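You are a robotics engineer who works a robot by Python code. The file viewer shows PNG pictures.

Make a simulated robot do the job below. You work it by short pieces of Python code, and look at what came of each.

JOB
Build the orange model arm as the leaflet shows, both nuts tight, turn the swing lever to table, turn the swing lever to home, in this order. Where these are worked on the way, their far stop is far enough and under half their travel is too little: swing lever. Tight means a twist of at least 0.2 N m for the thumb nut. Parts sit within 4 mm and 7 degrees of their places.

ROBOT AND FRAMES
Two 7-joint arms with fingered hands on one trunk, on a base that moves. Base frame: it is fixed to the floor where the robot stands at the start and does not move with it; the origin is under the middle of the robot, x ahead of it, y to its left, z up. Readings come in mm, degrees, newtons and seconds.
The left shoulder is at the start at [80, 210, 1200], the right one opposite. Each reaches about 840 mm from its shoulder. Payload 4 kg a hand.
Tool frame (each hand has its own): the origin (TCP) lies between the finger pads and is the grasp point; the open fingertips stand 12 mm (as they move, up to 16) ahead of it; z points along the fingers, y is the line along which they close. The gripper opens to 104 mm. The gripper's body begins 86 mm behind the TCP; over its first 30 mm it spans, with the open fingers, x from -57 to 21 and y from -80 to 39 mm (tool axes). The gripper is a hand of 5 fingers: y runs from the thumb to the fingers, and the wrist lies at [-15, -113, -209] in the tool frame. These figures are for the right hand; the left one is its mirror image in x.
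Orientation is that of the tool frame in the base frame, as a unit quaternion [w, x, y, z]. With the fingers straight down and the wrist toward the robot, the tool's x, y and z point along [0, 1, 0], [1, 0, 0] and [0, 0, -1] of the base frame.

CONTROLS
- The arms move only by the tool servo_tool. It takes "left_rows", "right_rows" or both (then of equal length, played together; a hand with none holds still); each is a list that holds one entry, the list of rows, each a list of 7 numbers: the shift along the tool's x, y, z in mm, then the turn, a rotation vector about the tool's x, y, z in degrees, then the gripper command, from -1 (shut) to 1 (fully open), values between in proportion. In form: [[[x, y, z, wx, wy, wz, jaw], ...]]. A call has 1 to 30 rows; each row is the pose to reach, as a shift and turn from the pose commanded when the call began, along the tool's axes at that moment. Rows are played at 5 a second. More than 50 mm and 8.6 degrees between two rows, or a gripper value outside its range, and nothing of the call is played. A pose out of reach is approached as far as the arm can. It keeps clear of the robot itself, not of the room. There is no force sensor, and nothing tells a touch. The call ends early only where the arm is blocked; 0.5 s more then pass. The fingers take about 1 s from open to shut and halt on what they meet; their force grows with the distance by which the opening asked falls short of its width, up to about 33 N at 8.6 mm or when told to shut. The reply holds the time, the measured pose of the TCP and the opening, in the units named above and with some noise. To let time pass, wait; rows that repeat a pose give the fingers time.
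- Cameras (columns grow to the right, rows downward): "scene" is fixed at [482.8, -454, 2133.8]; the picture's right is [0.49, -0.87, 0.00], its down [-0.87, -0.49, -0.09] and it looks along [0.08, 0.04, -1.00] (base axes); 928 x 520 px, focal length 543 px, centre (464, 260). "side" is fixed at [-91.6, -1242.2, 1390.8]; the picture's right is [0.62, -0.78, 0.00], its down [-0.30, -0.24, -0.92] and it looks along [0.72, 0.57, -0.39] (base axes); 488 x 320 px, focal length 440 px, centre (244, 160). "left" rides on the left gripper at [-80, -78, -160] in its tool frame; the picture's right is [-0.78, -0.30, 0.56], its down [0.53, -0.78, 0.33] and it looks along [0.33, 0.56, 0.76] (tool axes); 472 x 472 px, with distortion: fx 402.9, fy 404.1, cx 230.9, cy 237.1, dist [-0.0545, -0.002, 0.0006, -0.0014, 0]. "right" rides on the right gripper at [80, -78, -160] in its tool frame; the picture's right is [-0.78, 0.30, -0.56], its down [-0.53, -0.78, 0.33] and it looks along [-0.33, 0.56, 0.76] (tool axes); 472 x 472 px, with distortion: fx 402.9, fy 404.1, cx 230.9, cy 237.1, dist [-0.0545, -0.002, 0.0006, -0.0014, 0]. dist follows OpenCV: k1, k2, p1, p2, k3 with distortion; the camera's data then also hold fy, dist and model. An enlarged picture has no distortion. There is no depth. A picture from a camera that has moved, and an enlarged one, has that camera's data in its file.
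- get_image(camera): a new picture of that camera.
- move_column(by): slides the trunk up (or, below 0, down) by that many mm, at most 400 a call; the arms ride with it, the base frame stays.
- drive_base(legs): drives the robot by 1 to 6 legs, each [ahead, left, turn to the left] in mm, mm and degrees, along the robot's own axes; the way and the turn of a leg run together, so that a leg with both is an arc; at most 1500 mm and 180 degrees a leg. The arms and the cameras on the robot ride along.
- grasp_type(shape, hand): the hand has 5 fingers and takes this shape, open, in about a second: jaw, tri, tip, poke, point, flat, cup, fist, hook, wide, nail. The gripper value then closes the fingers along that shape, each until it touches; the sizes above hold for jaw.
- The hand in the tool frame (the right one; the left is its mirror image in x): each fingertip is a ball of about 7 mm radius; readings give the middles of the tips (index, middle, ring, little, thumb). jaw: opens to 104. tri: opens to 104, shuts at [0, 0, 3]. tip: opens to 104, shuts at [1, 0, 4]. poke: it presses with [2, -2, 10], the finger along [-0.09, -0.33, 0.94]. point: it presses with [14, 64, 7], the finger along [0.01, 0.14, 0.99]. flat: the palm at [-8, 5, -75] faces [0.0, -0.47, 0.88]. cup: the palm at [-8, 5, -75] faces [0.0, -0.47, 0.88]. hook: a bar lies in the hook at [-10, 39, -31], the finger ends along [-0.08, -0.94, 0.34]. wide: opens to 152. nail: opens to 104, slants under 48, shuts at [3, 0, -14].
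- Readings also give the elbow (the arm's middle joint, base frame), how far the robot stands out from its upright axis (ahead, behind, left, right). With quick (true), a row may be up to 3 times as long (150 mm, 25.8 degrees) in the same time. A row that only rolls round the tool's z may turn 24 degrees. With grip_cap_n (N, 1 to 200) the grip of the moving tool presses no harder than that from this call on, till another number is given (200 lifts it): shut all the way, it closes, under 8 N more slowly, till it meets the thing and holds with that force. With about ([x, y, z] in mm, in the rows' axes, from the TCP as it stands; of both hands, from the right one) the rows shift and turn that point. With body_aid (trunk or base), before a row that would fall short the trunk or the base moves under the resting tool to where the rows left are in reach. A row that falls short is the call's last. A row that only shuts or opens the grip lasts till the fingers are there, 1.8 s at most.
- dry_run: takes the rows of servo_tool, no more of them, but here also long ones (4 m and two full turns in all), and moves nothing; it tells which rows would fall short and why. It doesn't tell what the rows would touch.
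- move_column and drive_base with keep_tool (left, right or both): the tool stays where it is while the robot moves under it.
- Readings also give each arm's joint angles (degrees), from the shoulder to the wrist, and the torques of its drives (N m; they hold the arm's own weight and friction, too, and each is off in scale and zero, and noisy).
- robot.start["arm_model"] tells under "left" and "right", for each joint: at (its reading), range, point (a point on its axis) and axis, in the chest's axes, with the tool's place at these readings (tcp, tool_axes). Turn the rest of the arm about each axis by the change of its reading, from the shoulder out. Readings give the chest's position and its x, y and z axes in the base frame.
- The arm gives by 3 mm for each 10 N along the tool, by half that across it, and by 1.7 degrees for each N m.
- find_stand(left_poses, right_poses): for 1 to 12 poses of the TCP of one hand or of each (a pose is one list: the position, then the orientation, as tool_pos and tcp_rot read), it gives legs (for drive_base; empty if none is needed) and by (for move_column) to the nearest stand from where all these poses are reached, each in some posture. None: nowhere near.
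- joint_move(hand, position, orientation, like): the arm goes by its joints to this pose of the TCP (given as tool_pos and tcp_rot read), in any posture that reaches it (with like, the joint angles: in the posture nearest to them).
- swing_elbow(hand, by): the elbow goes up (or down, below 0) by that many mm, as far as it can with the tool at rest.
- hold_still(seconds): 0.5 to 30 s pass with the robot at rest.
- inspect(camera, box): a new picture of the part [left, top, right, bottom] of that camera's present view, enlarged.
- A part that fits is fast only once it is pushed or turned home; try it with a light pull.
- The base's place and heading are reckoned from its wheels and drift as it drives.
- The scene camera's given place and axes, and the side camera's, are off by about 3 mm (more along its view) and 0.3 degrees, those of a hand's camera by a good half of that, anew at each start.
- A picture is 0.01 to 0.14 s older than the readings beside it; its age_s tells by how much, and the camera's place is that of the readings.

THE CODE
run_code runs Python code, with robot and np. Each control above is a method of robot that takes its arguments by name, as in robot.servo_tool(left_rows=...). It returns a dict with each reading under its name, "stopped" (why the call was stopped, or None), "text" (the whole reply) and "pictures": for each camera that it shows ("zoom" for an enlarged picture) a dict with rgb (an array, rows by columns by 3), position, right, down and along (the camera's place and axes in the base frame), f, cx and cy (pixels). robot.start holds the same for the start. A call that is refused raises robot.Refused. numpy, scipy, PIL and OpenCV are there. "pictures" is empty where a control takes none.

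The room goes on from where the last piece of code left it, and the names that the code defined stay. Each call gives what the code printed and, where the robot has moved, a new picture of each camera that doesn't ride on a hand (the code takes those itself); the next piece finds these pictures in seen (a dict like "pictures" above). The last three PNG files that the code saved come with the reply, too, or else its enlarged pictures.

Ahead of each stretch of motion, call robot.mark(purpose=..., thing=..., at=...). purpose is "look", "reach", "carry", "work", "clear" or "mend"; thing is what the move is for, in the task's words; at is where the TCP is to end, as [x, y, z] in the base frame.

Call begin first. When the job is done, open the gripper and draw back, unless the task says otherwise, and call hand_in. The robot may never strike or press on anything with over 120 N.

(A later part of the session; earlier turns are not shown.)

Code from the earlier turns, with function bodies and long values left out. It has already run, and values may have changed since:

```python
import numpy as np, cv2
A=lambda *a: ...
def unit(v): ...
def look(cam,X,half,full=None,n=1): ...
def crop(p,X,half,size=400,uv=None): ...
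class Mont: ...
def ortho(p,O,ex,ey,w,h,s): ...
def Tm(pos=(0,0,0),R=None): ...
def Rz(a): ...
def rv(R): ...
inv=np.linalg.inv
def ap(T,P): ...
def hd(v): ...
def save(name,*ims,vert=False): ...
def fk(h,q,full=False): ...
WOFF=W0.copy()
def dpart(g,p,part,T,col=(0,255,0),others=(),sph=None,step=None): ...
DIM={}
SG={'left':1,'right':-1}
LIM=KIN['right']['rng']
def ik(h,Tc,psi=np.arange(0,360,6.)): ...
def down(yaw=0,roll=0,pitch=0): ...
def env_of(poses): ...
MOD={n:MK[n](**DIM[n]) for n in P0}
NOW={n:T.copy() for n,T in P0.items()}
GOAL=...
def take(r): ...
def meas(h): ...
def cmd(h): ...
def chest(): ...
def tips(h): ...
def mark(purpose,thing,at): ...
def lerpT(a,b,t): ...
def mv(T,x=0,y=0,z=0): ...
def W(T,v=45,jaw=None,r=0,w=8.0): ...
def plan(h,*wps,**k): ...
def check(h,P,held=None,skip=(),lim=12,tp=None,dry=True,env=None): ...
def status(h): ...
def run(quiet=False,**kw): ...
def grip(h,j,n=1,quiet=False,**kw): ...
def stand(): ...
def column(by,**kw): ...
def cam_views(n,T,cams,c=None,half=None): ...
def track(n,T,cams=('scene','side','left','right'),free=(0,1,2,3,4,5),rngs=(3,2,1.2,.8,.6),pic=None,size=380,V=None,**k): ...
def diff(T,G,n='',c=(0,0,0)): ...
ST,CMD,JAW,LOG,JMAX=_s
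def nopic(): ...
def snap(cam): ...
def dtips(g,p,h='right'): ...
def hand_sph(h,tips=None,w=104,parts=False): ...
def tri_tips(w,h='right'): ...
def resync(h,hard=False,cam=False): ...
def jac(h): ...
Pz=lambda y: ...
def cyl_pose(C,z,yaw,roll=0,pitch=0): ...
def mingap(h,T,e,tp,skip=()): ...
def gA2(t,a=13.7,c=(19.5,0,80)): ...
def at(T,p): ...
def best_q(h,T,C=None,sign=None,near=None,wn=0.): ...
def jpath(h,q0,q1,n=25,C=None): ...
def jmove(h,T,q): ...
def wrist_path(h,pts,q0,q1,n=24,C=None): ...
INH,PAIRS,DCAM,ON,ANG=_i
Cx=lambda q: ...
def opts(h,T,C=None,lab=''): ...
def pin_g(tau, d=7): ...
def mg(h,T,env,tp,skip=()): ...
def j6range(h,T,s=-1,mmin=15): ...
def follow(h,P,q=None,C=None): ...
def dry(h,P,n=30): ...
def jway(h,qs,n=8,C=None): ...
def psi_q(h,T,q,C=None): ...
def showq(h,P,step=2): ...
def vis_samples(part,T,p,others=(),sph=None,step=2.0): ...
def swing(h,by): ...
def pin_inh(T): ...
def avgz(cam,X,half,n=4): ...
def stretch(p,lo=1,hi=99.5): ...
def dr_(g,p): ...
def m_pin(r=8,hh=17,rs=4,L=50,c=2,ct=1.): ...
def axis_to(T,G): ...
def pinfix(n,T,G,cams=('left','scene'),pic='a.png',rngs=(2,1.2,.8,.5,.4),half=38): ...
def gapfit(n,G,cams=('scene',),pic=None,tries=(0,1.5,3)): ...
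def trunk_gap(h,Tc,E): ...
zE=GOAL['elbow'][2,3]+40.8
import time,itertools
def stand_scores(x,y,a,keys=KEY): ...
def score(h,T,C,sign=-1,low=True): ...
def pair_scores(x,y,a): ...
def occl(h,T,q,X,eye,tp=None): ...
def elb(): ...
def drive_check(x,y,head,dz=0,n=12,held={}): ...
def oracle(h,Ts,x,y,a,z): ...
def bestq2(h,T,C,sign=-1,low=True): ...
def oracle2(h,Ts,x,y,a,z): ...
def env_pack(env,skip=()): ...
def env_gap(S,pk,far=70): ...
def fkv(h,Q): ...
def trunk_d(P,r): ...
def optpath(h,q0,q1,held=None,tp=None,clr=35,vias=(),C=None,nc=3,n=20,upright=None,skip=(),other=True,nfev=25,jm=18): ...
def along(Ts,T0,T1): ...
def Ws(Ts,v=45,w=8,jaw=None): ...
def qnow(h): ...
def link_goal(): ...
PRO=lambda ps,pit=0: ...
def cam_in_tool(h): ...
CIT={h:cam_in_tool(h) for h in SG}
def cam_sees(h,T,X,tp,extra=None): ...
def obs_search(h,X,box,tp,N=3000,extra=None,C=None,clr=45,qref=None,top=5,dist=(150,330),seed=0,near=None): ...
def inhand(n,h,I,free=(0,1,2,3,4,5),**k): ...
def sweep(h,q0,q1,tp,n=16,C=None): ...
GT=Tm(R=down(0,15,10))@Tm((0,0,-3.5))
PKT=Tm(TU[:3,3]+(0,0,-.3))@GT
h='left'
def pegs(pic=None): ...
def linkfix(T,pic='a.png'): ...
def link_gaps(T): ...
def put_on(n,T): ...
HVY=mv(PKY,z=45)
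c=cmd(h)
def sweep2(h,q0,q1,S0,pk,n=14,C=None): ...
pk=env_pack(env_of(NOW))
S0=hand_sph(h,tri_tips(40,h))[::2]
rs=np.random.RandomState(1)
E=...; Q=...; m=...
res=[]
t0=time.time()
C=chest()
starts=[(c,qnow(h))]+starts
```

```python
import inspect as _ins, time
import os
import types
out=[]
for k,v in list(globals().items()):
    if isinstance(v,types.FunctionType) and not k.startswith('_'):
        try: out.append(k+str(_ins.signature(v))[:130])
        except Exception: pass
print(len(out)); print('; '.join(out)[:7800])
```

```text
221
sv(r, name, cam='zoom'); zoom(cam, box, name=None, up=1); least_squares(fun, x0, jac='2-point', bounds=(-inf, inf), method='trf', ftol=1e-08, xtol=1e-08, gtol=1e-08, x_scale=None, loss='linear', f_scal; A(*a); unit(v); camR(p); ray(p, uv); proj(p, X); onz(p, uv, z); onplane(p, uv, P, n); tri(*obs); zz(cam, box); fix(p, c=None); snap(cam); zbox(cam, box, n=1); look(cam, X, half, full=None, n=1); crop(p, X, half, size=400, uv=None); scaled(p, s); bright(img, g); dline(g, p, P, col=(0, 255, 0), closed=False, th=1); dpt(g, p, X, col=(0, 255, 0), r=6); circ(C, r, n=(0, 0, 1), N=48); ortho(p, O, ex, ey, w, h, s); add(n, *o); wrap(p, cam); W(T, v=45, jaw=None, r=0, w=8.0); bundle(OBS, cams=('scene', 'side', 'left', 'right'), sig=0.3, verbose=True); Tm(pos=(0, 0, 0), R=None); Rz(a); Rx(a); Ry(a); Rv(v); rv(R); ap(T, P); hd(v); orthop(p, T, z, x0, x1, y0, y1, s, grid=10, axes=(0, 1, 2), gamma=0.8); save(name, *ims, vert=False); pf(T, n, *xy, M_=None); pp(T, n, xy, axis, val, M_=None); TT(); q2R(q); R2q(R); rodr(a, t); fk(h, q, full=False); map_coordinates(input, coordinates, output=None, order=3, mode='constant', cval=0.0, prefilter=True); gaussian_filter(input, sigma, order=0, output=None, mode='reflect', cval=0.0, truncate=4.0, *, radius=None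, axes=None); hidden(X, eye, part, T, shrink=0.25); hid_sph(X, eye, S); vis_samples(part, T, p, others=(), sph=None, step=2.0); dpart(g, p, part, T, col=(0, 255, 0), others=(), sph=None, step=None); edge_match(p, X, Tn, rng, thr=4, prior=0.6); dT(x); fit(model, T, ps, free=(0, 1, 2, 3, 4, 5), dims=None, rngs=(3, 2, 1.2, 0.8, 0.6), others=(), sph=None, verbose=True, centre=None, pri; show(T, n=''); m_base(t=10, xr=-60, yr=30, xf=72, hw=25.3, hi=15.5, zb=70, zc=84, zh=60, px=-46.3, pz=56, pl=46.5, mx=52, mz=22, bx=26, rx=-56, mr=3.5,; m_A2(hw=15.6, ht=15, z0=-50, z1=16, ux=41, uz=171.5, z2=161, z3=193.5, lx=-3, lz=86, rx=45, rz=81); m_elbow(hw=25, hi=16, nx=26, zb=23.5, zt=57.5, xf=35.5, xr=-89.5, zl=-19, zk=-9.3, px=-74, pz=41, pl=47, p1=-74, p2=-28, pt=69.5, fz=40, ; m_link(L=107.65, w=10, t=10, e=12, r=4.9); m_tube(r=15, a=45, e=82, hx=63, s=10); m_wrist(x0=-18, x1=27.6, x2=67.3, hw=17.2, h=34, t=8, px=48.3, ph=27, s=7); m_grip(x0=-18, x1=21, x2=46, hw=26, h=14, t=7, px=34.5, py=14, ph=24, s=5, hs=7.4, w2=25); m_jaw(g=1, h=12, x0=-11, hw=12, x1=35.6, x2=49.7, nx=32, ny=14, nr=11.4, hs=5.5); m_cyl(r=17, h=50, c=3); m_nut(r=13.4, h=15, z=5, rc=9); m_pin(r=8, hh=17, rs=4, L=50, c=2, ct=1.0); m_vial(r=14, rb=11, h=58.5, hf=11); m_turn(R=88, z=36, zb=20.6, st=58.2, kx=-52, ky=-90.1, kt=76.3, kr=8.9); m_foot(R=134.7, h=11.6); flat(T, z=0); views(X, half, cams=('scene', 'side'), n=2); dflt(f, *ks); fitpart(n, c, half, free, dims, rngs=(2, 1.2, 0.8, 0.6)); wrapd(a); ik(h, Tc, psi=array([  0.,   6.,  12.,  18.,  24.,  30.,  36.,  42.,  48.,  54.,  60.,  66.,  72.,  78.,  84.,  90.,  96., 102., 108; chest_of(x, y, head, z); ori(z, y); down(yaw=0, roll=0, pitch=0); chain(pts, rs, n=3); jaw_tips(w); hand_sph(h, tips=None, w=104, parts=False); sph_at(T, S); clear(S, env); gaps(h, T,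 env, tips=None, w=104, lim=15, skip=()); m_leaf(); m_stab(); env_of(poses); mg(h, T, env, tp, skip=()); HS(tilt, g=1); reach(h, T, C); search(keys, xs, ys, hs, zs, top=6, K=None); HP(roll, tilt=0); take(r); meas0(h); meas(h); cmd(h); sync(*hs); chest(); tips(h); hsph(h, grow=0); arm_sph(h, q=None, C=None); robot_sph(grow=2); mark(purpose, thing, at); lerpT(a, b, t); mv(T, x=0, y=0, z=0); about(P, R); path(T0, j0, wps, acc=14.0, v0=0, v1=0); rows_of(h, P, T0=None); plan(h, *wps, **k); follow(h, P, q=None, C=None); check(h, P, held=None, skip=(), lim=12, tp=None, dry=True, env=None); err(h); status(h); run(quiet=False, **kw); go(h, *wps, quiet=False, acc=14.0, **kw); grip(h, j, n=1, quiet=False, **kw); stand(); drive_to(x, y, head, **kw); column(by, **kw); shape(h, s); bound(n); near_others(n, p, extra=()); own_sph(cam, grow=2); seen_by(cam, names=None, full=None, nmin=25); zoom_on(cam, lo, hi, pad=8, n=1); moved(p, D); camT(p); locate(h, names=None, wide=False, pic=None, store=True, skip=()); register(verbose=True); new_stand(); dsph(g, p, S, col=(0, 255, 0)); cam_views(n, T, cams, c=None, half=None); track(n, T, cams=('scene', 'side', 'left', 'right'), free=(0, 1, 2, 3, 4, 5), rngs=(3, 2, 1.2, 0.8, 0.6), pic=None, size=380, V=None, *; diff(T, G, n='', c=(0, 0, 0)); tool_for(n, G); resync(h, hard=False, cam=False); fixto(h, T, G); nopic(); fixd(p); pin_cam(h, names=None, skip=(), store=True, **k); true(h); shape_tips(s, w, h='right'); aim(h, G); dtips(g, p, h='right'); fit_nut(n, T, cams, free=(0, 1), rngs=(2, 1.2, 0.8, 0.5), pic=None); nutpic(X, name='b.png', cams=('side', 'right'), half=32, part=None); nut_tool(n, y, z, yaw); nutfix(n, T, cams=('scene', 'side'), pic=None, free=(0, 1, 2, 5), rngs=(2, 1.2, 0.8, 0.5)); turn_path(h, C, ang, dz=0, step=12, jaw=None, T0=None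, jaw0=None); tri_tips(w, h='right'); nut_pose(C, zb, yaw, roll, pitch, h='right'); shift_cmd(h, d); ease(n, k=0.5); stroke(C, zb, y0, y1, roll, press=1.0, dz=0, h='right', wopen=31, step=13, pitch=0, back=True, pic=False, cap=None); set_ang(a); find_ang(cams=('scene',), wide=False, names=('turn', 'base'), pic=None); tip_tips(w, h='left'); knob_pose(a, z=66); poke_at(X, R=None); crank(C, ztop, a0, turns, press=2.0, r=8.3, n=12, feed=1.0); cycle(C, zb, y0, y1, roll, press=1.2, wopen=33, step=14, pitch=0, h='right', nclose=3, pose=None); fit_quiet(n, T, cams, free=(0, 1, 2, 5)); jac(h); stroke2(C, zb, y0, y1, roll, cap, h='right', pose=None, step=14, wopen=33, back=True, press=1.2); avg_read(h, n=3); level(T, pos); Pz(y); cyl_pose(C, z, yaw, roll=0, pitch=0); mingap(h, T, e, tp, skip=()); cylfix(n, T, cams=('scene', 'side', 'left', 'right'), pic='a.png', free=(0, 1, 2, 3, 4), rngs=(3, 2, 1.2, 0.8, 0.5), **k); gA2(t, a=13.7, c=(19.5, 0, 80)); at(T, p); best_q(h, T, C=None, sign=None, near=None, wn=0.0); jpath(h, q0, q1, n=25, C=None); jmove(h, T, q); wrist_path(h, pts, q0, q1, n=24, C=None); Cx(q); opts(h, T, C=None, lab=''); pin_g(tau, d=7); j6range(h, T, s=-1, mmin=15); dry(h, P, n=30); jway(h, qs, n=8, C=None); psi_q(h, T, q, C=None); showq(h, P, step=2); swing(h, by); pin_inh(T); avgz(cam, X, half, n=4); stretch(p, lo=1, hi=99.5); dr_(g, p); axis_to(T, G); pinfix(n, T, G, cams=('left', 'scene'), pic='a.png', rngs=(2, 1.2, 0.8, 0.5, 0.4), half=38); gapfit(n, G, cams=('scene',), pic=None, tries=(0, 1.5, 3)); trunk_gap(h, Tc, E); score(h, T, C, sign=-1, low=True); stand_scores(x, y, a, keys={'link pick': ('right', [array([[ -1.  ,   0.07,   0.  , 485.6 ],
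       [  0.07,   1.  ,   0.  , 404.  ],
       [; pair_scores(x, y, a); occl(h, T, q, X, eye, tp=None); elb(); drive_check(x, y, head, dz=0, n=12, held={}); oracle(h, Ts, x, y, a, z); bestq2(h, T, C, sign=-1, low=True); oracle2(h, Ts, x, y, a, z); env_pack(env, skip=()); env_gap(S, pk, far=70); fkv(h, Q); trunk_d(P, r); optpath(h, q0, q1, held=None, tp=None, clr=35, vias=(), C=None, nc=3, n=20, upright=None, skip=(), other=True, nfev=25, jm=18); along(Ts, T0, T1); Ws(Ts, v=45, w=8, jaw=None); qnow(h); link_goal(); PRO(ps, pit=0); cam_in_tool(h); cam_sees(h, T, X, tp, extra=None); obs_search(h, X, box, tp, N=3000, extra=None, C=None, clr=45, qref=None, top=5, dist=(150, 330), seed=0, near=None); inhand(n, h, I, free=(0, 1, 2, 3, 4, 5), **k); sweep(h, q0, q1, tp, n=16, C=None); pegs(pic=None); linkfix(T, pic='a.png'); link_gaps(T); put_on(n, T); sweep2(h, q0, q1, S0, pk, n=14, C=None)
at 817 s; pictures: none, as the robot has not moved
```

```python
for k,v in NOW.items(): print(k, v[:3,3].round(1), round(hd(v[:3,0]),1), v[:3,2].round(2))
print()
for k,v in GOAL.items(): print('G',k, v[:3,3].round(1), round(hd(v[:3,0]),1), v[:3,2].round(2))
print({k:{a:round(float(b),1) for a,b in d.items()} for k,d in DIM.items()})
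print(list(ON)); print(WOFF.round(2)); print(os.listdir('.'))
```

```text
wrist [584.4 248.3   0. ] -80.6 [0. 0. 1.]
grip [195.3 357.6   0. ] 59.0 [0. 0. 1.]
jawR [309.  326.7   0. ] 25.8 [0. 0. 1.]
jawL [398.6 -79.6   0. ] -126.9 [0. 0. 1.]
tube [495.3 331.2  15. ] 0.2 [ 0.   -0.01  1.  ]
gcap [-200.5  -60.6    0. ] 100.5 [0. 0. 1.]
ycap [330.2 410.8   0. ] 100.5 [0. 0. 1.]
vial [117.5 407.4   0. ] 100.5 [0. 0. 1.]
turn [-0.1  0.1  0. ] 0.5 [0. 0. 1.]
foot [-0.1  0.   0. ] 0.0 [0. 0. 1.]
yel1 [-254.6  110.5   48.9] 0.0 [-0.01  0.02  1.  ]
yel2 [-204.6  110.3   48.9] 0.0 [-0.    0.01  1.  ]
base [-0.3  0.5 36. ] 0.1 [0. 0. 1.]
nut1 [-0.6 66.  46. ] -154.5 [0. 0. 1.]
nut2 [  0.6 -66.   46. ] -163.3 [0. 0. 1.]
motor [51.9  0.5 46.1] 0.5 [0. 0. 1.]
A2 [-0.3  0.5 95.8] 0.2 [0.01 0.   1.  ]
blue2 [ -0.1 -40.8  95.8] -179.8 [ 0. -1.  0.]
elbow [ 42.2   0.3 267.6] -0.1 [-0.01  0.    1.  ]
blue1 [ 42.2 -40.7 267.8] 0.3 [ 0.01 -1.    0.  ]
link [-38.7 -30.  200.4] 179.9 [-0.07  0.   -1.  ]

G base [ 0.  0. 36.] 0.0 [0. 0. 1.]
G A2 [-0.2  0.5 95.8] -0.4 [0. 0. 1.]
G elbow [ 42.3   0.1 267.6] -0.1 [ 0.02 -0.    1.  ]
G motor [52.  0. 46.] 0.0 [0. 0. 1.]
G nut1 [  0. -66.  46.] 0.0 [0. 0. 1.]
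G nut2 [ 0. 66. 46.] 0.0 [0. 0. 1.]
G blue1 [ 41.7 -41.  267.8] -0.2 [-0. -1.  0.]
G blue2 [ -0.4 -40.8  95.8] -0.3 [-0. -1.  0.]
{'base': {'zr': 61.6, 'xr': -59.6, 'zh': 59.8, 'px': -46.0, 'pz': 58.0}, 'turn': {'R': 88.1, 'z': 36.0, 'zb': 20.7, 'st': 58.2, 'kx': -52.1, 'ky': -90.2, 'kt': 76.4, 'kr': 8.8}, 'foot': {'R': 134.6, 'h': 11.6}, 'A2': {'hw': 15.9, 'ht': 14.7, 'z0': -49.4, 'z1': 15.9, 'ux': 40.1, 'uz': 171.9, 'z2': 162.4, 'z3': 195.3, 'lx': -7.9, 'lz': 69.6, 'rx': 44.0, 'rz': 80.4}, 'elbow': {'hw': 25.2, 'hi': 15.8, 'nx': 25.9, 'zb': 23.6, 'zt': 57.9, 'xf': 34.8, 'xr': -89.8, 'zl': -19.3, 'zk': -9.6, 'px': -74.0, 'pz': 41.0, 'pl': 46.7, 'p1': -73.9, 'p2': -28.3, 'pt': 69.8, 'fz': 40.7, 'fs': 10.2}, 'link': {'L': 107.6, 'w': 9.9, 'e': 11.8, 'r': 4.9}, 'tube': {'r': 15.6, 'a': 44.5, 'e': 82.7, 'hx': 63.0, 's': 9.8}, 'wrist': {'x0': -17.9, 'x1': 27.8, 'x2': 66.7, 'hw': 17.3, 'h': 34.4, 't': 8.0, 'px': 47.9, 'ph': 26.5, 's': 6.9}, 'grip': {'x0': -17.2, 'x1': 20.7, 'x2': 46.6, 'hw': 25.8, 'h': 14.4, 't': 7.6, 'px': 35.0, 'py': 14.0, 'ph': 23.5, 's': 5.0, 'hs': 7.3, 'w2': 25.7}, 'jawR': {'h': 12.3, 'x0': -10.7, 'hw': 12.1, 'x1': 35.9, 'x2': 50.6, 'nx': 31.9, 'ny': 13.8, 'nr': 11.3, 'hs': 5.4}, 'jawL': {'h': 11.6, 'x0': -10.8, 'hw': 12.1, 'x1': 35.9, 'x2': 50.4, 'nx': 31.9, 'ny': 13.9, 'nr': 11.5, 'hs': 5.5}, 'motor': {'r': 16.9, 'h': 50.7, 'c': 3.2}, 'gcap': {'r': 18.9, 'h': 28.3, 'c': 2.6}, 'ycap': {'r': 8.8, 'h': 24.1, 'c': 2.6}, 'vial': {'r': 14.5, 'rb': 10.4, 'h': 58.8, 'hf': 12.0}, 'nut1': {'r': 13.4, 'h': 15.2, 'z': 5.0, 'rc': 7.8}, 'nut2': {'r': 13.4, 'h': 15.2, 'z': 5.0, 'rc': 7.8}, 'blue1': {'r': 8.0, 'hh': 16.0, 'rs': 3.9, 'L': 50.0, 'c': 2.1, 'ct': 1.4}, 'blue2': {'r': 8.0, 'hh': 16.0, 'rs': 3.9, 'L': 50.0, 'c': 2.1, 'ct': 1.4}, 'yel1': {'r': 8.0, 'hh': 16.0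, 'rs': 3.9, 'L': 26.0, 'c': 2.1, 'ct': 1.4}, 'yel2': {'r': 8.0, 'hh': 16.0, 'rs': 3.9, 'L': 26.0, 'c': 2.1, 'ct': 1.4}}
['turn', 'base', 'nut1', 'nut2', 'motor', 'A2', 'blue2', 'elbow', 'blue1', 'link']
[[  -0.18   -0.98    0.   -230.84]
 [   0.98   -0.18   -0.   -692.65]
 [   0.      0.      1.   -849.76]
 [   0.      0.      0.      1.  ]]
['geo.py', 'now.json', '.link', 'move.py', '.new', 'a.png', '.mark', 'c.png', 'kin.py', '.shown', 'n.png', 'vis.py', 'vis2.py', 'plan.py', 'mod.py', 'held.py', 'printed.txt', 'reg.py', 'pics', 'b.png']
at 817 s; pictures: none, as the robot has not moved
```

```python
print(os.listdir('pics')[:80])
p1=snap('scene'); p2=snap('side'); p3=snap('right'); p4=snap('left')
save('a.png',p1['rgb'],p2['rgb']); save('b.png',p3['rgb'],p4['rgb'])
for h in SG: status(h)
print(stand()[:2,3],hd(stand()[:3,0])-90,ST['chest position'])
```

```text
['1230_side.png', '2166_left.png', '2163_right.json', '893_side.png', '738_right.png', '1844_zoom.png', '1694_scene.json', '011_zoom.png', '1313_zoom.json', '1335_left.png', '1658_left.png', '753_left.json', '2845_zoom.png', '106_zoom.png', '2050_zoom.png', '1919_zoom.png', '2024_side.png', '2392_zoom.png', '2388_left.json', '001_scene.png', '408_zoom.png', '1429_zoom.json', '122_zoom.png', '366_zoom.png', '1811_left.json', '624_zoom.json', '576_scene.json', '786_zoom.png', '2504_zoom.png', '2897_scene.png', '298_zoom.json', '2288_zoom.png', '2226_side.json', '1468_zoom.json', '2602_zoom.png', '2630_scene.json', '404_zoom.png', '2303_zoom.png', '693_zoom.png', '627_left.png', '1173_side.json', '1339_side.json', '1228_side.png', '1086_zoom.json', '2361_zoom.json', '252_zoom.png', '705_zoom.png', '2017_zoom.png', '1300_side.png', '477_zoom.json', '1906_zoom.png', '090_zoom.json', '196_zoom.json', '714_right.json',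 '462_right.json', '1909_zoom.json', '050_zoom.json', '277_zoom.json', '2013_zoom.json', '2675_zoom.json', '258_zoom.png', '422_right.png', '2891_side.png', '1085_zoom.png', '493_left.png', '2135_side.png', '2047_scene.png', '703_zoom.png', '1420_side.png', '1652_side.json', '1562_side.png', '1508_side.json', '316_zoom.json', '1574_scene.png', '2925_side.png', '2029_zoom.json', '2490_right.json', '534_zoom.png', '2152_zoom.png', '993_scene.json']
left t 816.6 at [-45.42 -61.44 201.18] off [ 0.9   0.47 -0.23] [ 0.15 -0.05  0.04] w 40.7 q [-59. -23.  97. 102. -68.  91.  10.]
right t 816.6 at [495.97 331.94  62.95] off [-0.32  1.34 -0.39] [-0.27  0.1  -0.16] w 45.2 q [ 16.  30.  13.  76.  15. -62.  -8.]
[ 328.87 -367.14] 17.617467932721254 [221.1, -610.1, 1258.8]
at 817 s; pictures: a.png, b.png
```

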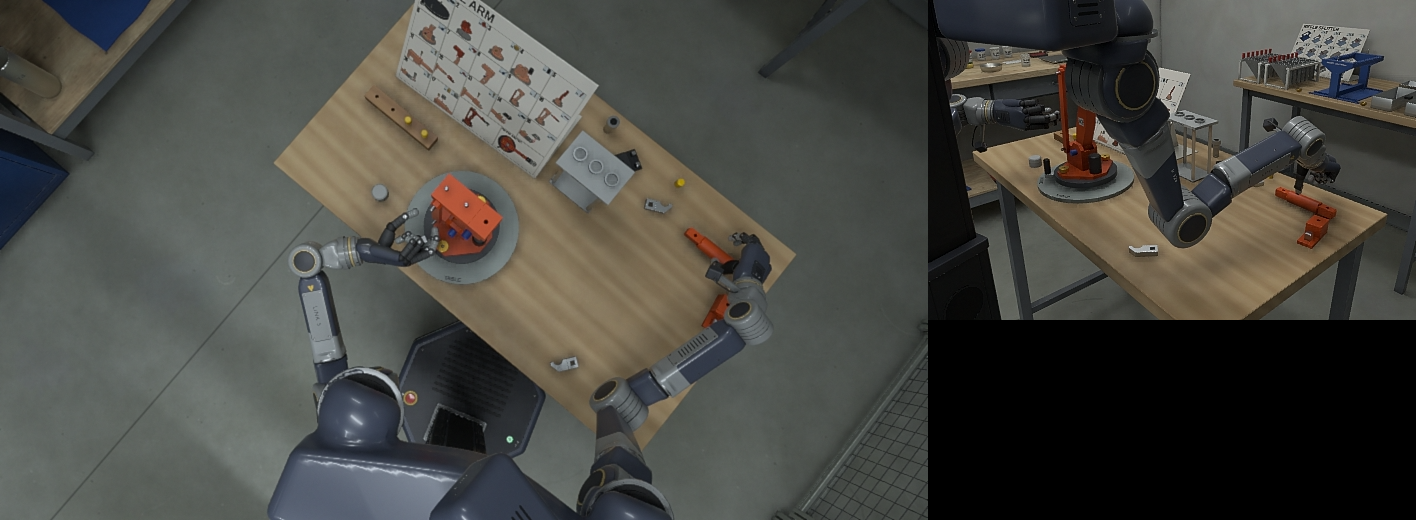

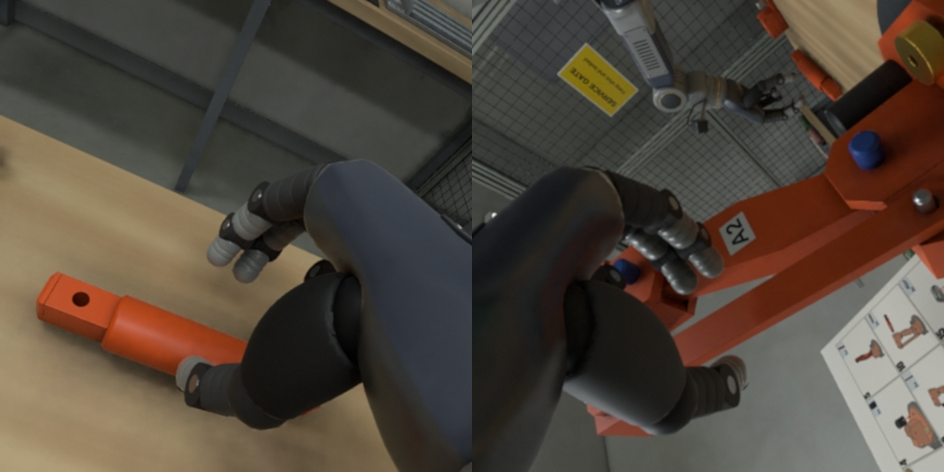

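```python
# rectify the leaflet plane
O=A(-152,269.5,136); ey=unit(A(0,151,272)); ex=A(1,0,0)
ims=[]
for x in (-280,-150,-20):
    p=avgz('scene',O+ex*(x+152)+ey*(-30),130,4)
    ims.append(ortho(p,O+ex*(x+152)+ey*(-30),ex,ey,75,130,3.4))
save('a.png',*ims)
```

```text
at 817 s; pictures: a.png
```

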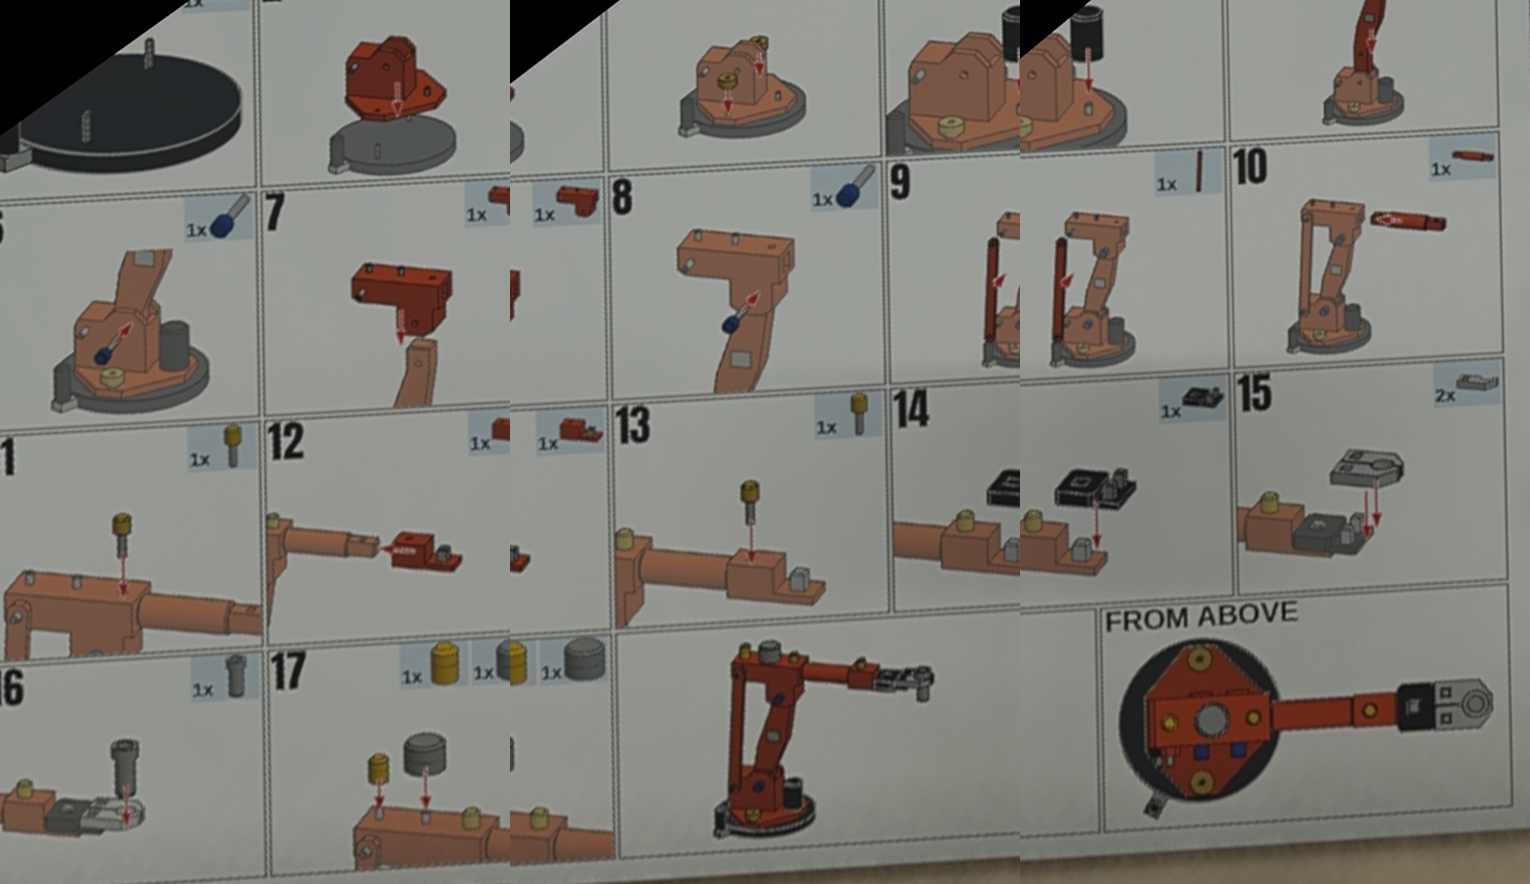

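```python
print(LIM.T)
h='left'; TL=cmd(h); print(TL.round(2)); print((TL@CIT[h]).round(2))
print('side',snap('side')['position'],'scene',snap('scene')['position'])
print('PKT',PKT.round(2)); print('GT',GT.round(2)); print(zE)
C_hi=Tm((0,0,200))@chest()
Xs=A([(77,0,308),(110,0,308),(77,-25,325),(77,-25,291)])
res_=[]
for x in (-130,-100,-70,-40):
  for y in (-150,-120,-95):
    for z in (130,160,200):
      for yaw in (-20,0,20):
        T=Tm((x,y,z),Rz(yaw)@TL[:3,:3]); Th=mv(T,z=200)
        m,a=cam_sees(h,Th,Xs,tips(h))
        if m>3 and a>2:
            q,mg_=follow(h,[(lerpT(TL,T,s),40) for s in (.33,.66,1)])[-1]
            res_.append((np.linalg.norm(T[:3,3]-TL[:3,3])+abs(yaw)*2,x,y,z,yaw,round(m),round(a),q.round(),round(mg_)))
for r in sorted(res_,key=lambda r:r[0])[:12]: print(r)
```

```text
[[-107.  -66. -147.    2. -164. -115. -172.]
 [ 107.  124.  147.  147.  164.  115.  172.]]
[[  0.06   1.     0.07 -46.32]
 [ -0.01  -0.07   1.   -61.91]
 [  1.    -0.06   0.01 201.41]
 [  0.     0.     0.     1.  ]]
[[  -0.3    -0.72    0.63 -138.9 ]
 [   0.59    0.38    0.72 -216.59]
 [  -0.75    0.58    0.31  123.4 ]
 [   0.      0.      0.      1.  ]]
side [1014.17 -560.78  541.21] scene [ 127.58 -138.58 1280.13]
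PKT [[ -0.97   0.04  -0.25 496.19]
 [  0.     0.98   0.17 330.57]
 [  0.26   0.17  -0.95  18.03]
 [  0.     0.     0.     1.  ]]
GT [[-0.97  0.04 -0.25  0.89]
 [ 0.    0.98  0.17 -0.61]
 [ 0.26  0.17 -0.95  3.33]
 [ 0.    0.    0.    1.  ]]
308.3565203021774
(np.float64(33.712506711789345), -40, -95, 200, 0, 52, 11, array([-47., -24.,  89., 105., -66.,  95.,  10.]), 20)
(np.float64(40.712472833909324), -70, -95, 200, 0, 52, 10, array([-57., -28.,  98.,  99., -62.,  95.,   8.]), 20)
(np.float64(53.37984462714716), -40, -95, 160, 0, 31, 17, array([-43., -25.,  81.,  99., -66.,  94.,   1.]), 21)
(np.float64(58.054975220714155), -70, -95, 160, 0, 32, 14, array([-54., -28.,  91.,  93., -63.,  94.,   0.]), 21)
(np.float64(58.44482441568735), -40, -120, 200, 0, 52, 9, array([-41., -29.,  84., 105., -61.,  95.,   7.]), 20)
(np.float64(62.74368363779646), -70, -120, 200, 0, 52, 12, array([-50., -30.,  94., 100., -60.,  97.,   7.]), 18)
(np.float64(63.075175621722735), -100, -95, 200, 0, 53, 7, array([-64., -32., 105.,  93., -59.,  95.,   7.]), 20)
(np.float64(71.61474851318306), -40, -120, 160, 0, 33, 15, array([-37., -27.,  78., 100., -64.,  97.,   0.]), 18)
(np.float64(73.71250671178935), -40, -95, 200, -20, 53, 6, array([-74., -41.,  98.,  89., -50., 100.,   1.]), 15)
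(np.float64(73.71250671178935), -40, -95, 200, 20, 53, 6, array([-19., -35.,  56., 118., -65.,  67.,   4.]), 29)
(np.float64(75.16411737036374), -70, -120, 160, 0, 34, 17, array([-48., -28.,  90.,  94., -63.,  99.,   0.]), 16)
(np.float64(75.44105303703745), -100, -95, 160, 0, 34, 12, array([-63., -30., 101.,  87., -62.,  97.,  -0.]), 18)
at 817 s; pictures: none, as the robot has not moved
```

```python
h='right'
Tt=track('tube',NOW['tube'],cams=('scene','side','right'),pic='a.png'); diff(Tt,NOW['tube'])
Tr=track('tube',Tt,cams=('right',),free=(0,1,5)); diff(Tr,Tt)
print(tips(h))
for i in range(3): take(robot.hold_still(seconds=0.5)) if False else None
print(ap(PKT,tri_tips(31,h)))
```

```text
tube ['scene', 'side', 'right'] fit: n [331, 559, 218] med 0.14 in 0.81 moved [-0.02  0.18 -0.13 -0.17  0.12  0.14] sd [0.06 0.08 0.07 0.3  0.06 0.09] 
 off [-0.02  0.18 -0.13] turn [-0.17  0.12  0.14]
tube ['right'] fit: n [294] med 0.09 in 0.94 moved [-1.44  0.22 -0.12] sd [0.08 0.11 0.11] 
 off [-1.44  0.22  0.  ] turn [-0.   -0.   -0.12]
[[  8.4  29.2   3.8]
 [ -8.9  30.    4. ]
 [-25.1  -7.5 -54. ]
 [-35.9  -8.1 -62.1]
 [  0.4 -31.1   3.8]]
[[487.97 353.42  20.2 ]
 [504.32 352.9   15.93]
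 [533.48 313.49  60.63]
 [545.61 311.86  63.39]
 [494.05 307.97  11.22]]
at 817 s; pictures: a.png
```

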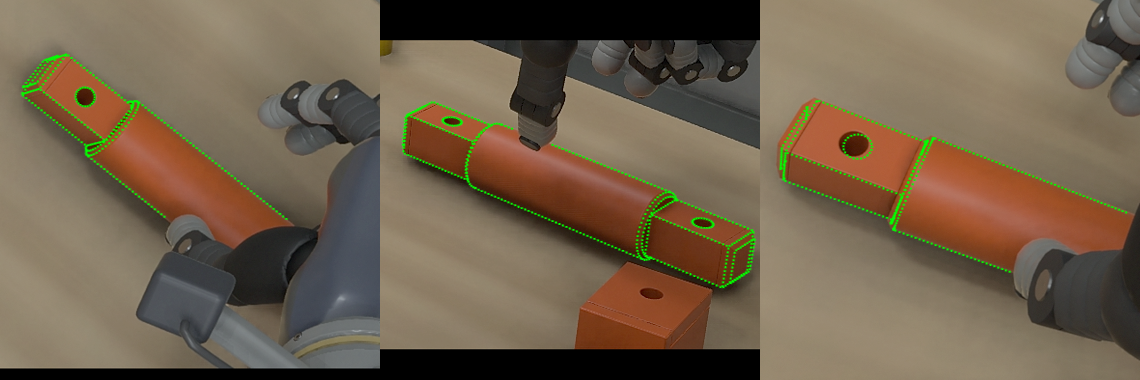

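```python
NOW['tube']=Tt
PKT2=mv(PKT,x=-.7,y=.4)
PR=plan('right',W(PKT2,v=14))
TLr=Tm((-66,-112,190),Rz(5)@TL[:3,:3])
PL=plan('left',W(mv(TL,y=-25),v=20,r=10),W(TLr,v=25))
check('right',PR,tp=lambda j:tri_tips(j,'right'),lim=8); check('left',PL,tp=lambda j:tri_tips(j,'left'),lim=25)
print(len(PR),len(PL))
```

```text
right 5 rows; margin 55 end q [ 18.  28.  11.  70.  17. -54. -10.] gaps {'table/tip': (2.5, 4), 'tube/tip': (7.3, 3), 'tube/f2': (5.5, 4)}
  dry: every row is in reach
left 5 rows; margin 21 end q [-41. -26.  87. 103. -64.  94.   7.] gaps {'link/tip': (19.5, 0)}
  dry: every row is in reach
5 5
at 817 s; pictures: scene, side
```

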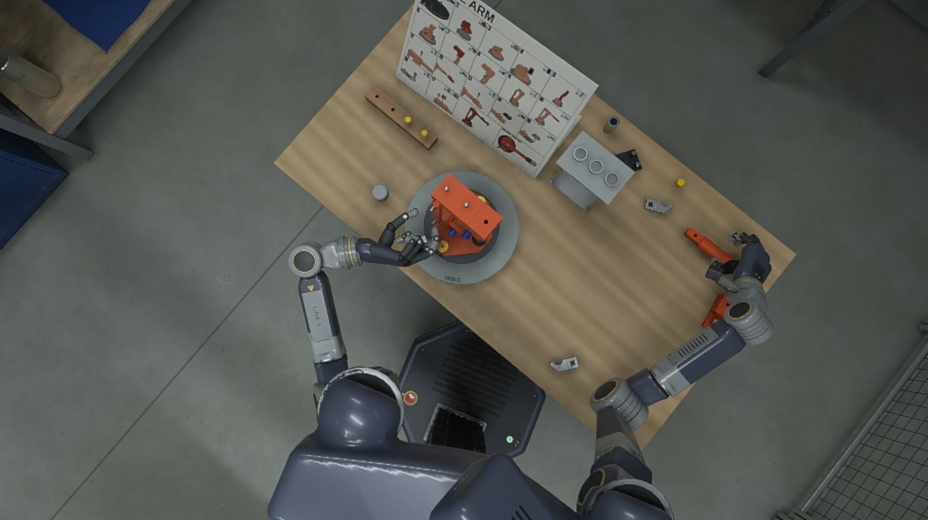

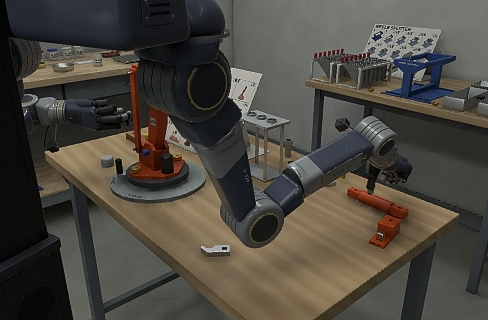

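```python
mark('reach','forearm tube',PKT2)
run(right=PR,left=PL)
resync('right'); resync('left')
h='right'
V=cam_views('tube',NOW['tube'],('scene','side','right'))
Tr=track('tube',NOW['tube'],V=V[2:],free=(0,1,5)); diff(Tr,NOW['tube'])
print(ap(inv(Tr)@meas(h),tips(h)))
Mont([crop(p,A(495,331,20),45,450) for p in [look('scene',A(495,331,20),50),look('side',A(495,331,20),50),look('right',A(490,331,20),50)]],3,'a.png',lambda g,p:(dtips(g,p,h),dpart(g,p,MOD['tube'],NOW['tube'])),.7)
```

```text
left t 818.2 at [ -63.54 -110.62  188.67] off [ 2.46  1.38 -1.33] [-0.03 -0.1  -0.22] w 40.7 q [-40. -24.  88. 102. -66.  97.   8.]
right t 818.2 at [496.18 330.6   17.85] off [ 0.69 -0.37 -0.18] [-0.26  0.13 -0.14] w 45.3 q [ 16.  28.  13.  71.  17. -54. -11.]
tube ['right'] fit: n [298] med 0.08 in 0.93 moved [-0.46 -1.05 -0.21] sd [0.08 0.12 0.13] 
 off [-0.46 -1.05  0.  ] turn [ 0.    0.   -0.21]
[[ -6.28  29.81   6.03]
 [ 10.42  30.5    1.49]
 [ 38.97 -16.    46.82]
 [ 51.43 -17.99  51.65]
 [ -1.51 -29.76  -5.33]]
at 818 s; pictures: scene, side, a.png
```

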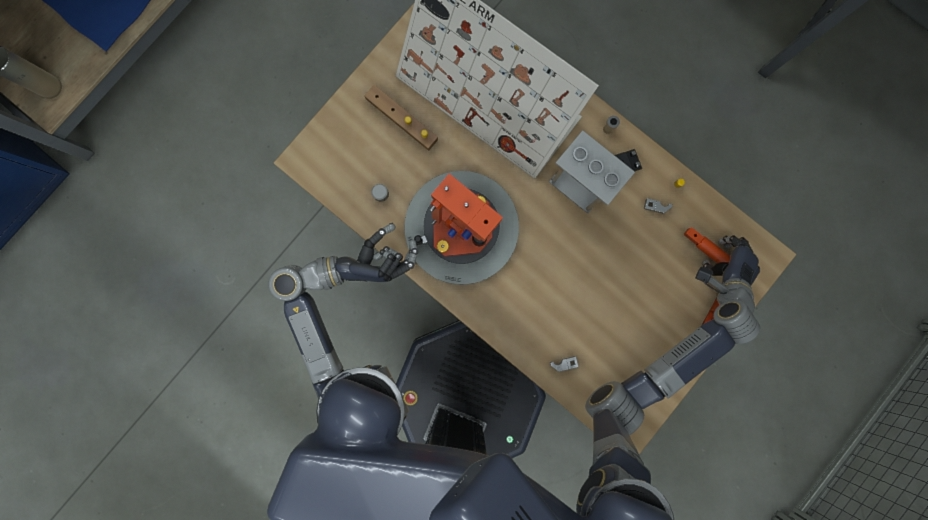

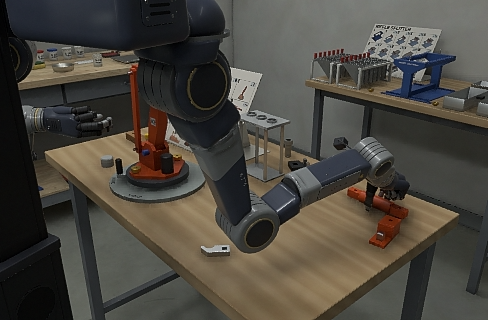

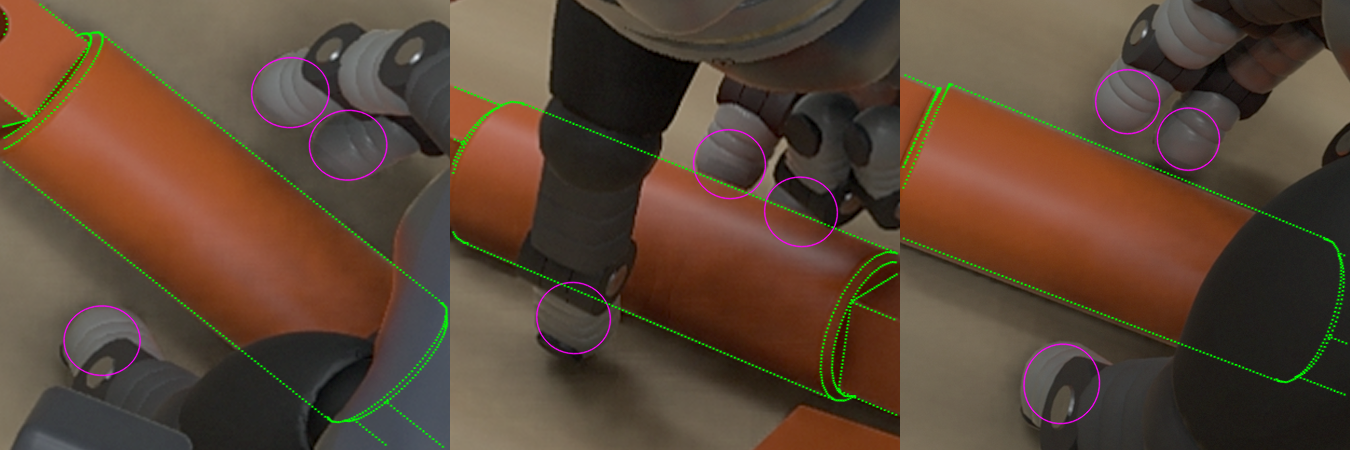

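```python
h='right'
grip(h,0,1,grip_cap_n=22)
print(tips(h))
Tt2=track('tube',NOW['tube'],cams=('scene','side','right'),pic='a.png'); diff(Tt2,NOW['tube'])
print(ap(inv(Tt2)@meas(h),tips(h)))
```

```text
right t 819.5 at [496.2  330.5   17.75] off [0.6  0.46 0.21] [-0.19  0.09 -0.09] w 24.8 q [ 16.  28.  13.  71.  17. -54. -11.]
[[  8.6  16.9   4.2]
 [ -9.   18.1   3.6]
 [-25.   -7.  -56.8]
 [-35.9  -8.  -62.8]
 [ -0.4 -21.9   2.7]]
tube ['scene', 'side', 'right'] fit: n [305, 442, 303] med 0.22 in 0.71 moved [-0.03 -2.41  0.09  0.82  0.22  1.07] sd [0.07 0.1  0.08 0.43 0.09 0.12] 
 off [-0.03 -2.41  0.09] turn [0.82 0.22 1.07]
[[ -7.18  19.21   3.3 ]
 [ 10.06  19.73  -0.44]
 [ 38.68 -14.86  49.75]
 [ 50.62 -17.12  52.58]
 [ -0.84 -19.64  -3.  ]]
at 820 s; pictures: scene, side, a.png
```

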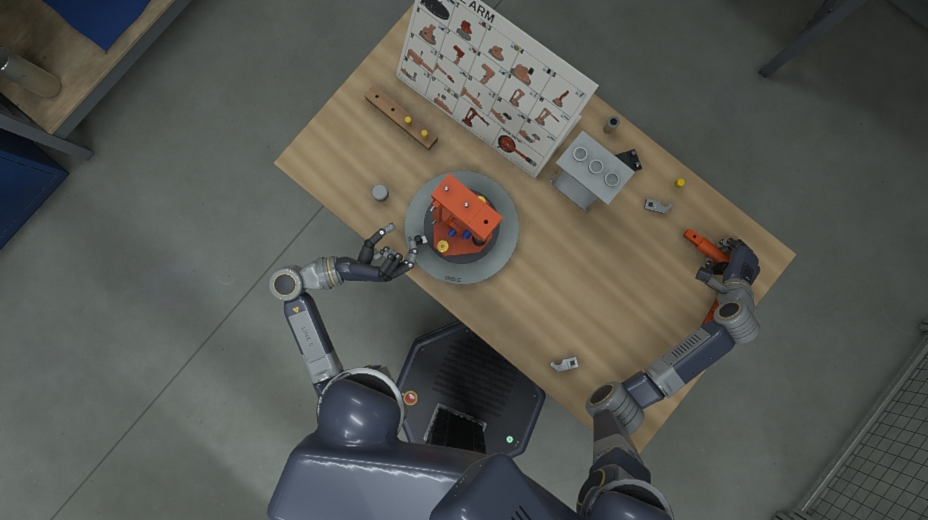

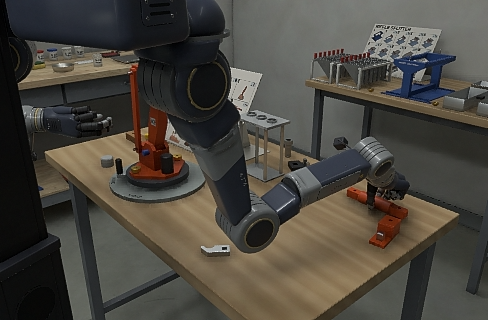

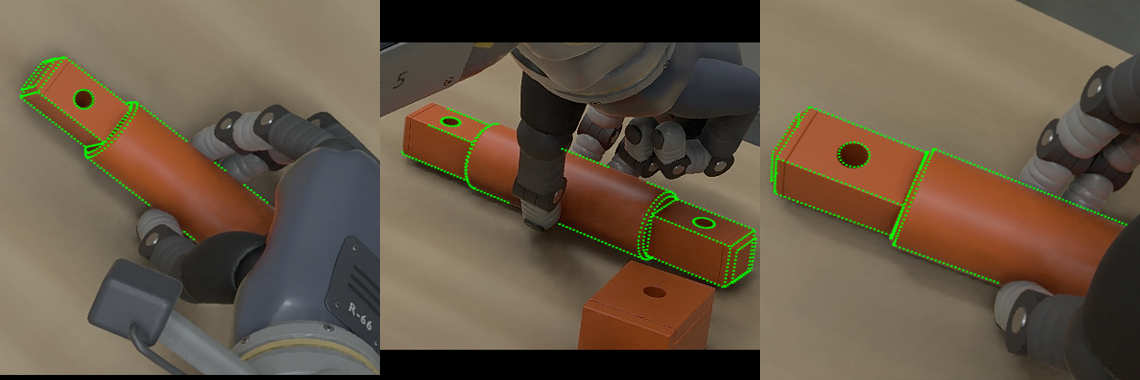

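```python
h='right'
INH['tube']=inv(meas(h))@Tt2; NOW['tube']=Tt2
GOAL['tube']=Tm(ap(NOW['elbow'],(18+63,0,40.7)),Rz(hd(NOW['elbow'][:3,0]))); print(GOAL['tube'].round(2))
mark('carry','forearm tube',GOAL['tube']@inv(INH['tube']))
column(200); resync('right',hard=True); resync('left',hard=True); DCAM.clear()
T=meas(h)@INH['tube']; NOW['tube']=T
T2=track('tube',T,cams=('scene','side','right'),pic='a.png'); diff(T2,T)
status('right'); status('left')
```

```text
[[  1.     0.     0.   122.94]
 [ -0.     1.    -0.     0.23]
 [ -0.     0.     1.   308.74]
 [  0.     0.     0.     1.  ]]
column None [222.4, -609.2, 1458.8]
tube ['scene', 'side', 'right'] fit: n [306, 551, 197] med 0.14 in 0.82 moved [ 1.22 -0.93 -1.19  1.08 -1.47 -1.14] sd [0.06 0.08 0.06 0.32 0.05 0.09] 
 off [ 1.22 -0.93 -1.19] turn [ 1.08 -1.47 -1.14]
right t 822.5 at [494.91 332.24 218.25] off [0. 0. 0.] [0. 0. 0.] w 21.0 q [ 16.  28.  13.  71.  16. -54. -10.]
left t 822.5 at [ -64.25 -111.42  389.17] off [0. 0. 0.] [0. 0. 0.] w 40.7 q [-41. -24.  88. 103. -66.  96.   8.]
at 823 s; pictures: scene, side, a.png
```

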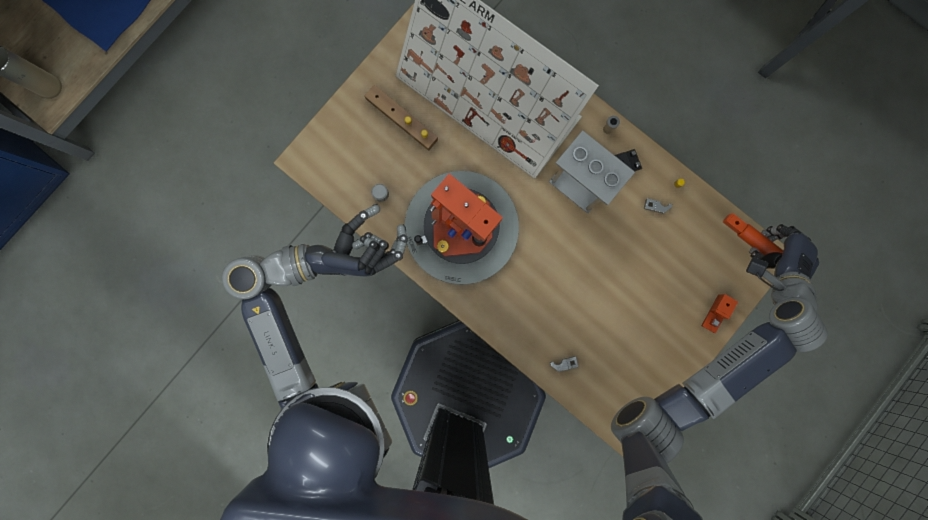

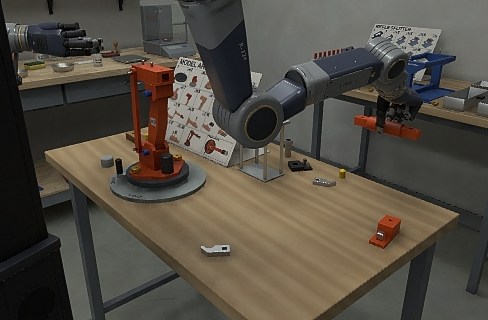

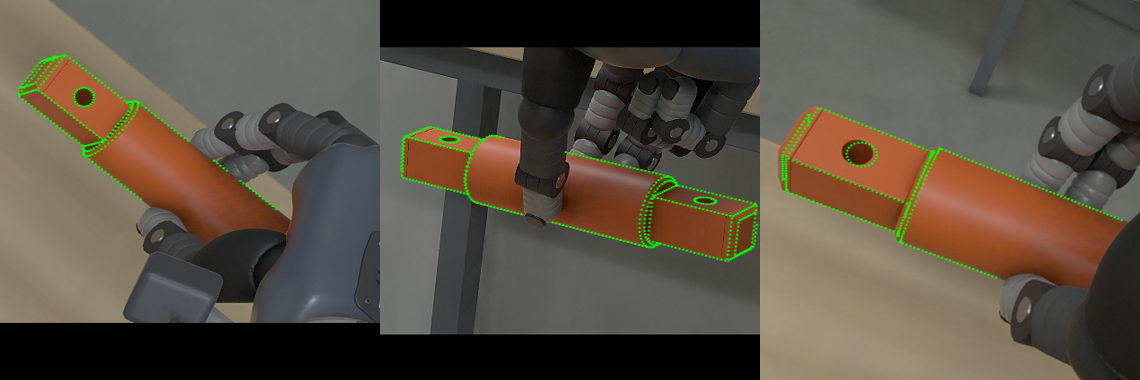

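```python
print(tips(h)); print(ap(inv(T2)@meas(h),tips(h)))
c=T2[:3,3]
Mont([crop(p,c,40,450) for p in [look('scene',c,45),look('side',c,45),look('right',c,45)]],3,'a.png',lambda g,p:(dtips(g,p,h)),.7)
```

```text
[[  8.4  17.4   3.8]
 [ -9.2  18.    3. ]
 [-25.2  -4.1 -65.9]
 [-36.9  -6.3 -70.1]
 [  0.  -20.8   4. ]]
[[ -8.33  20.55   4.7 ]
 [  8.82  20.7    0.61]
 [ 41.91 -10.53  59.1 ]
 [ 54.18 -13.49  59.56]
 [ -2.42 -17.45  -2.44]]
at 823 s; pictures: a.png
```

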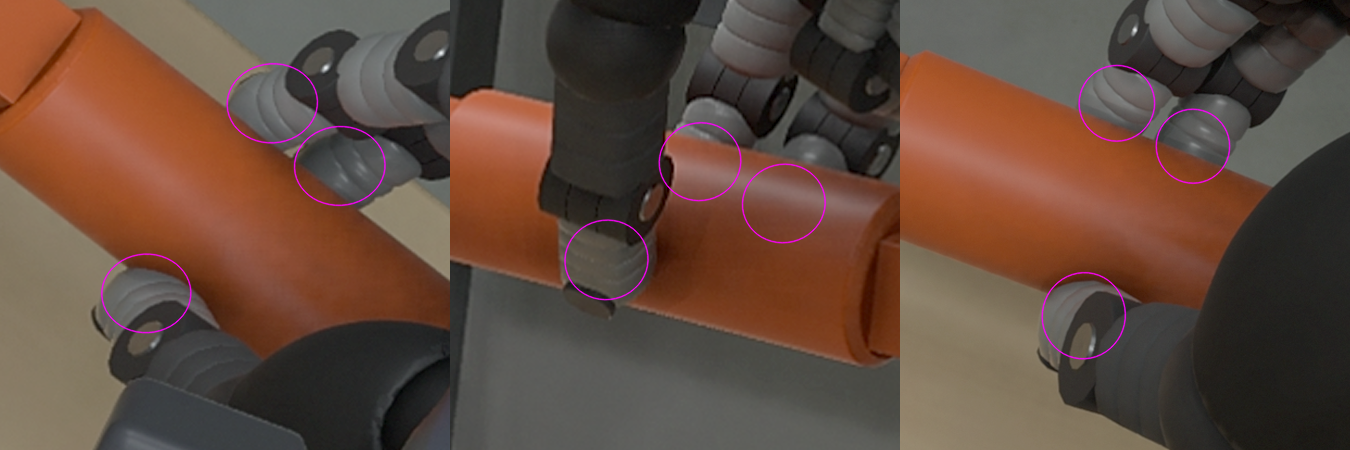

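```python
h='right'
INH['tube']=inv(meas(h))@T2; NOW['tube']=T2
GTU=GOAL['tube']; HT=mv(GTU,x=38.2+16)@inv(INH['tube']); PT=GTU@inv(INH['tube'])
c0=cmd(h)
P=plan(h,W(at(lerpT(c0,HT,.5),(350,110,316)),v=48,r=110),W(mv(HT,x=35),v=40,r=30),W(HT,v=15))
check(h,P,held=('tube',INH['tube']),lim=40); showq(h,P,2)
print(dry(h,P+[(lerpT(HT,mv(PT,x=-8),s),0) for s in (.33,.66,1)]))
for q,m in follow(h,P+[(PT,0)])[-2:]:
    print(occl(h,PT,q,A([(77,0,308),(100,0,308),(130,0,308),(200,0,308)]),snap('side')['position']))
```

```text
right 15 rows; margin 22 end q [-53.  11.  -0. 112. -37. -92.  66.] gaps {'elbow/held': (17.7, 14), 'A2/held': (36.1, 14)}
  dry: every row is in reach
   [492. 327. 220.] [ 17  27  12  72  17 -55  -9] 60
   [465. 286. 238.] [ 21  20   0  85  15 -59   1] 56
   [419. 216. 270.] [ 13  10   0 103   8 -66  11] 44
   [370. 146. 298.] [  1   2   0 118  -2 -73  24] 29
   [315.  85. 313.] [-19  -1   0 125 -16 -79  40] 22
   [255.  36. 314.] [-39   1   0 123 -29 -86  56] 24
   [200.   5. 313.] [-51   7   0 117 -36 -92  65] 23
   [177.   3. 313.] [-53  11   0 112 -37 -92  66] 23
every row is in reach
-53.98289389211699
-53.981718594530186
at 823 s; pictures: scene, side
```

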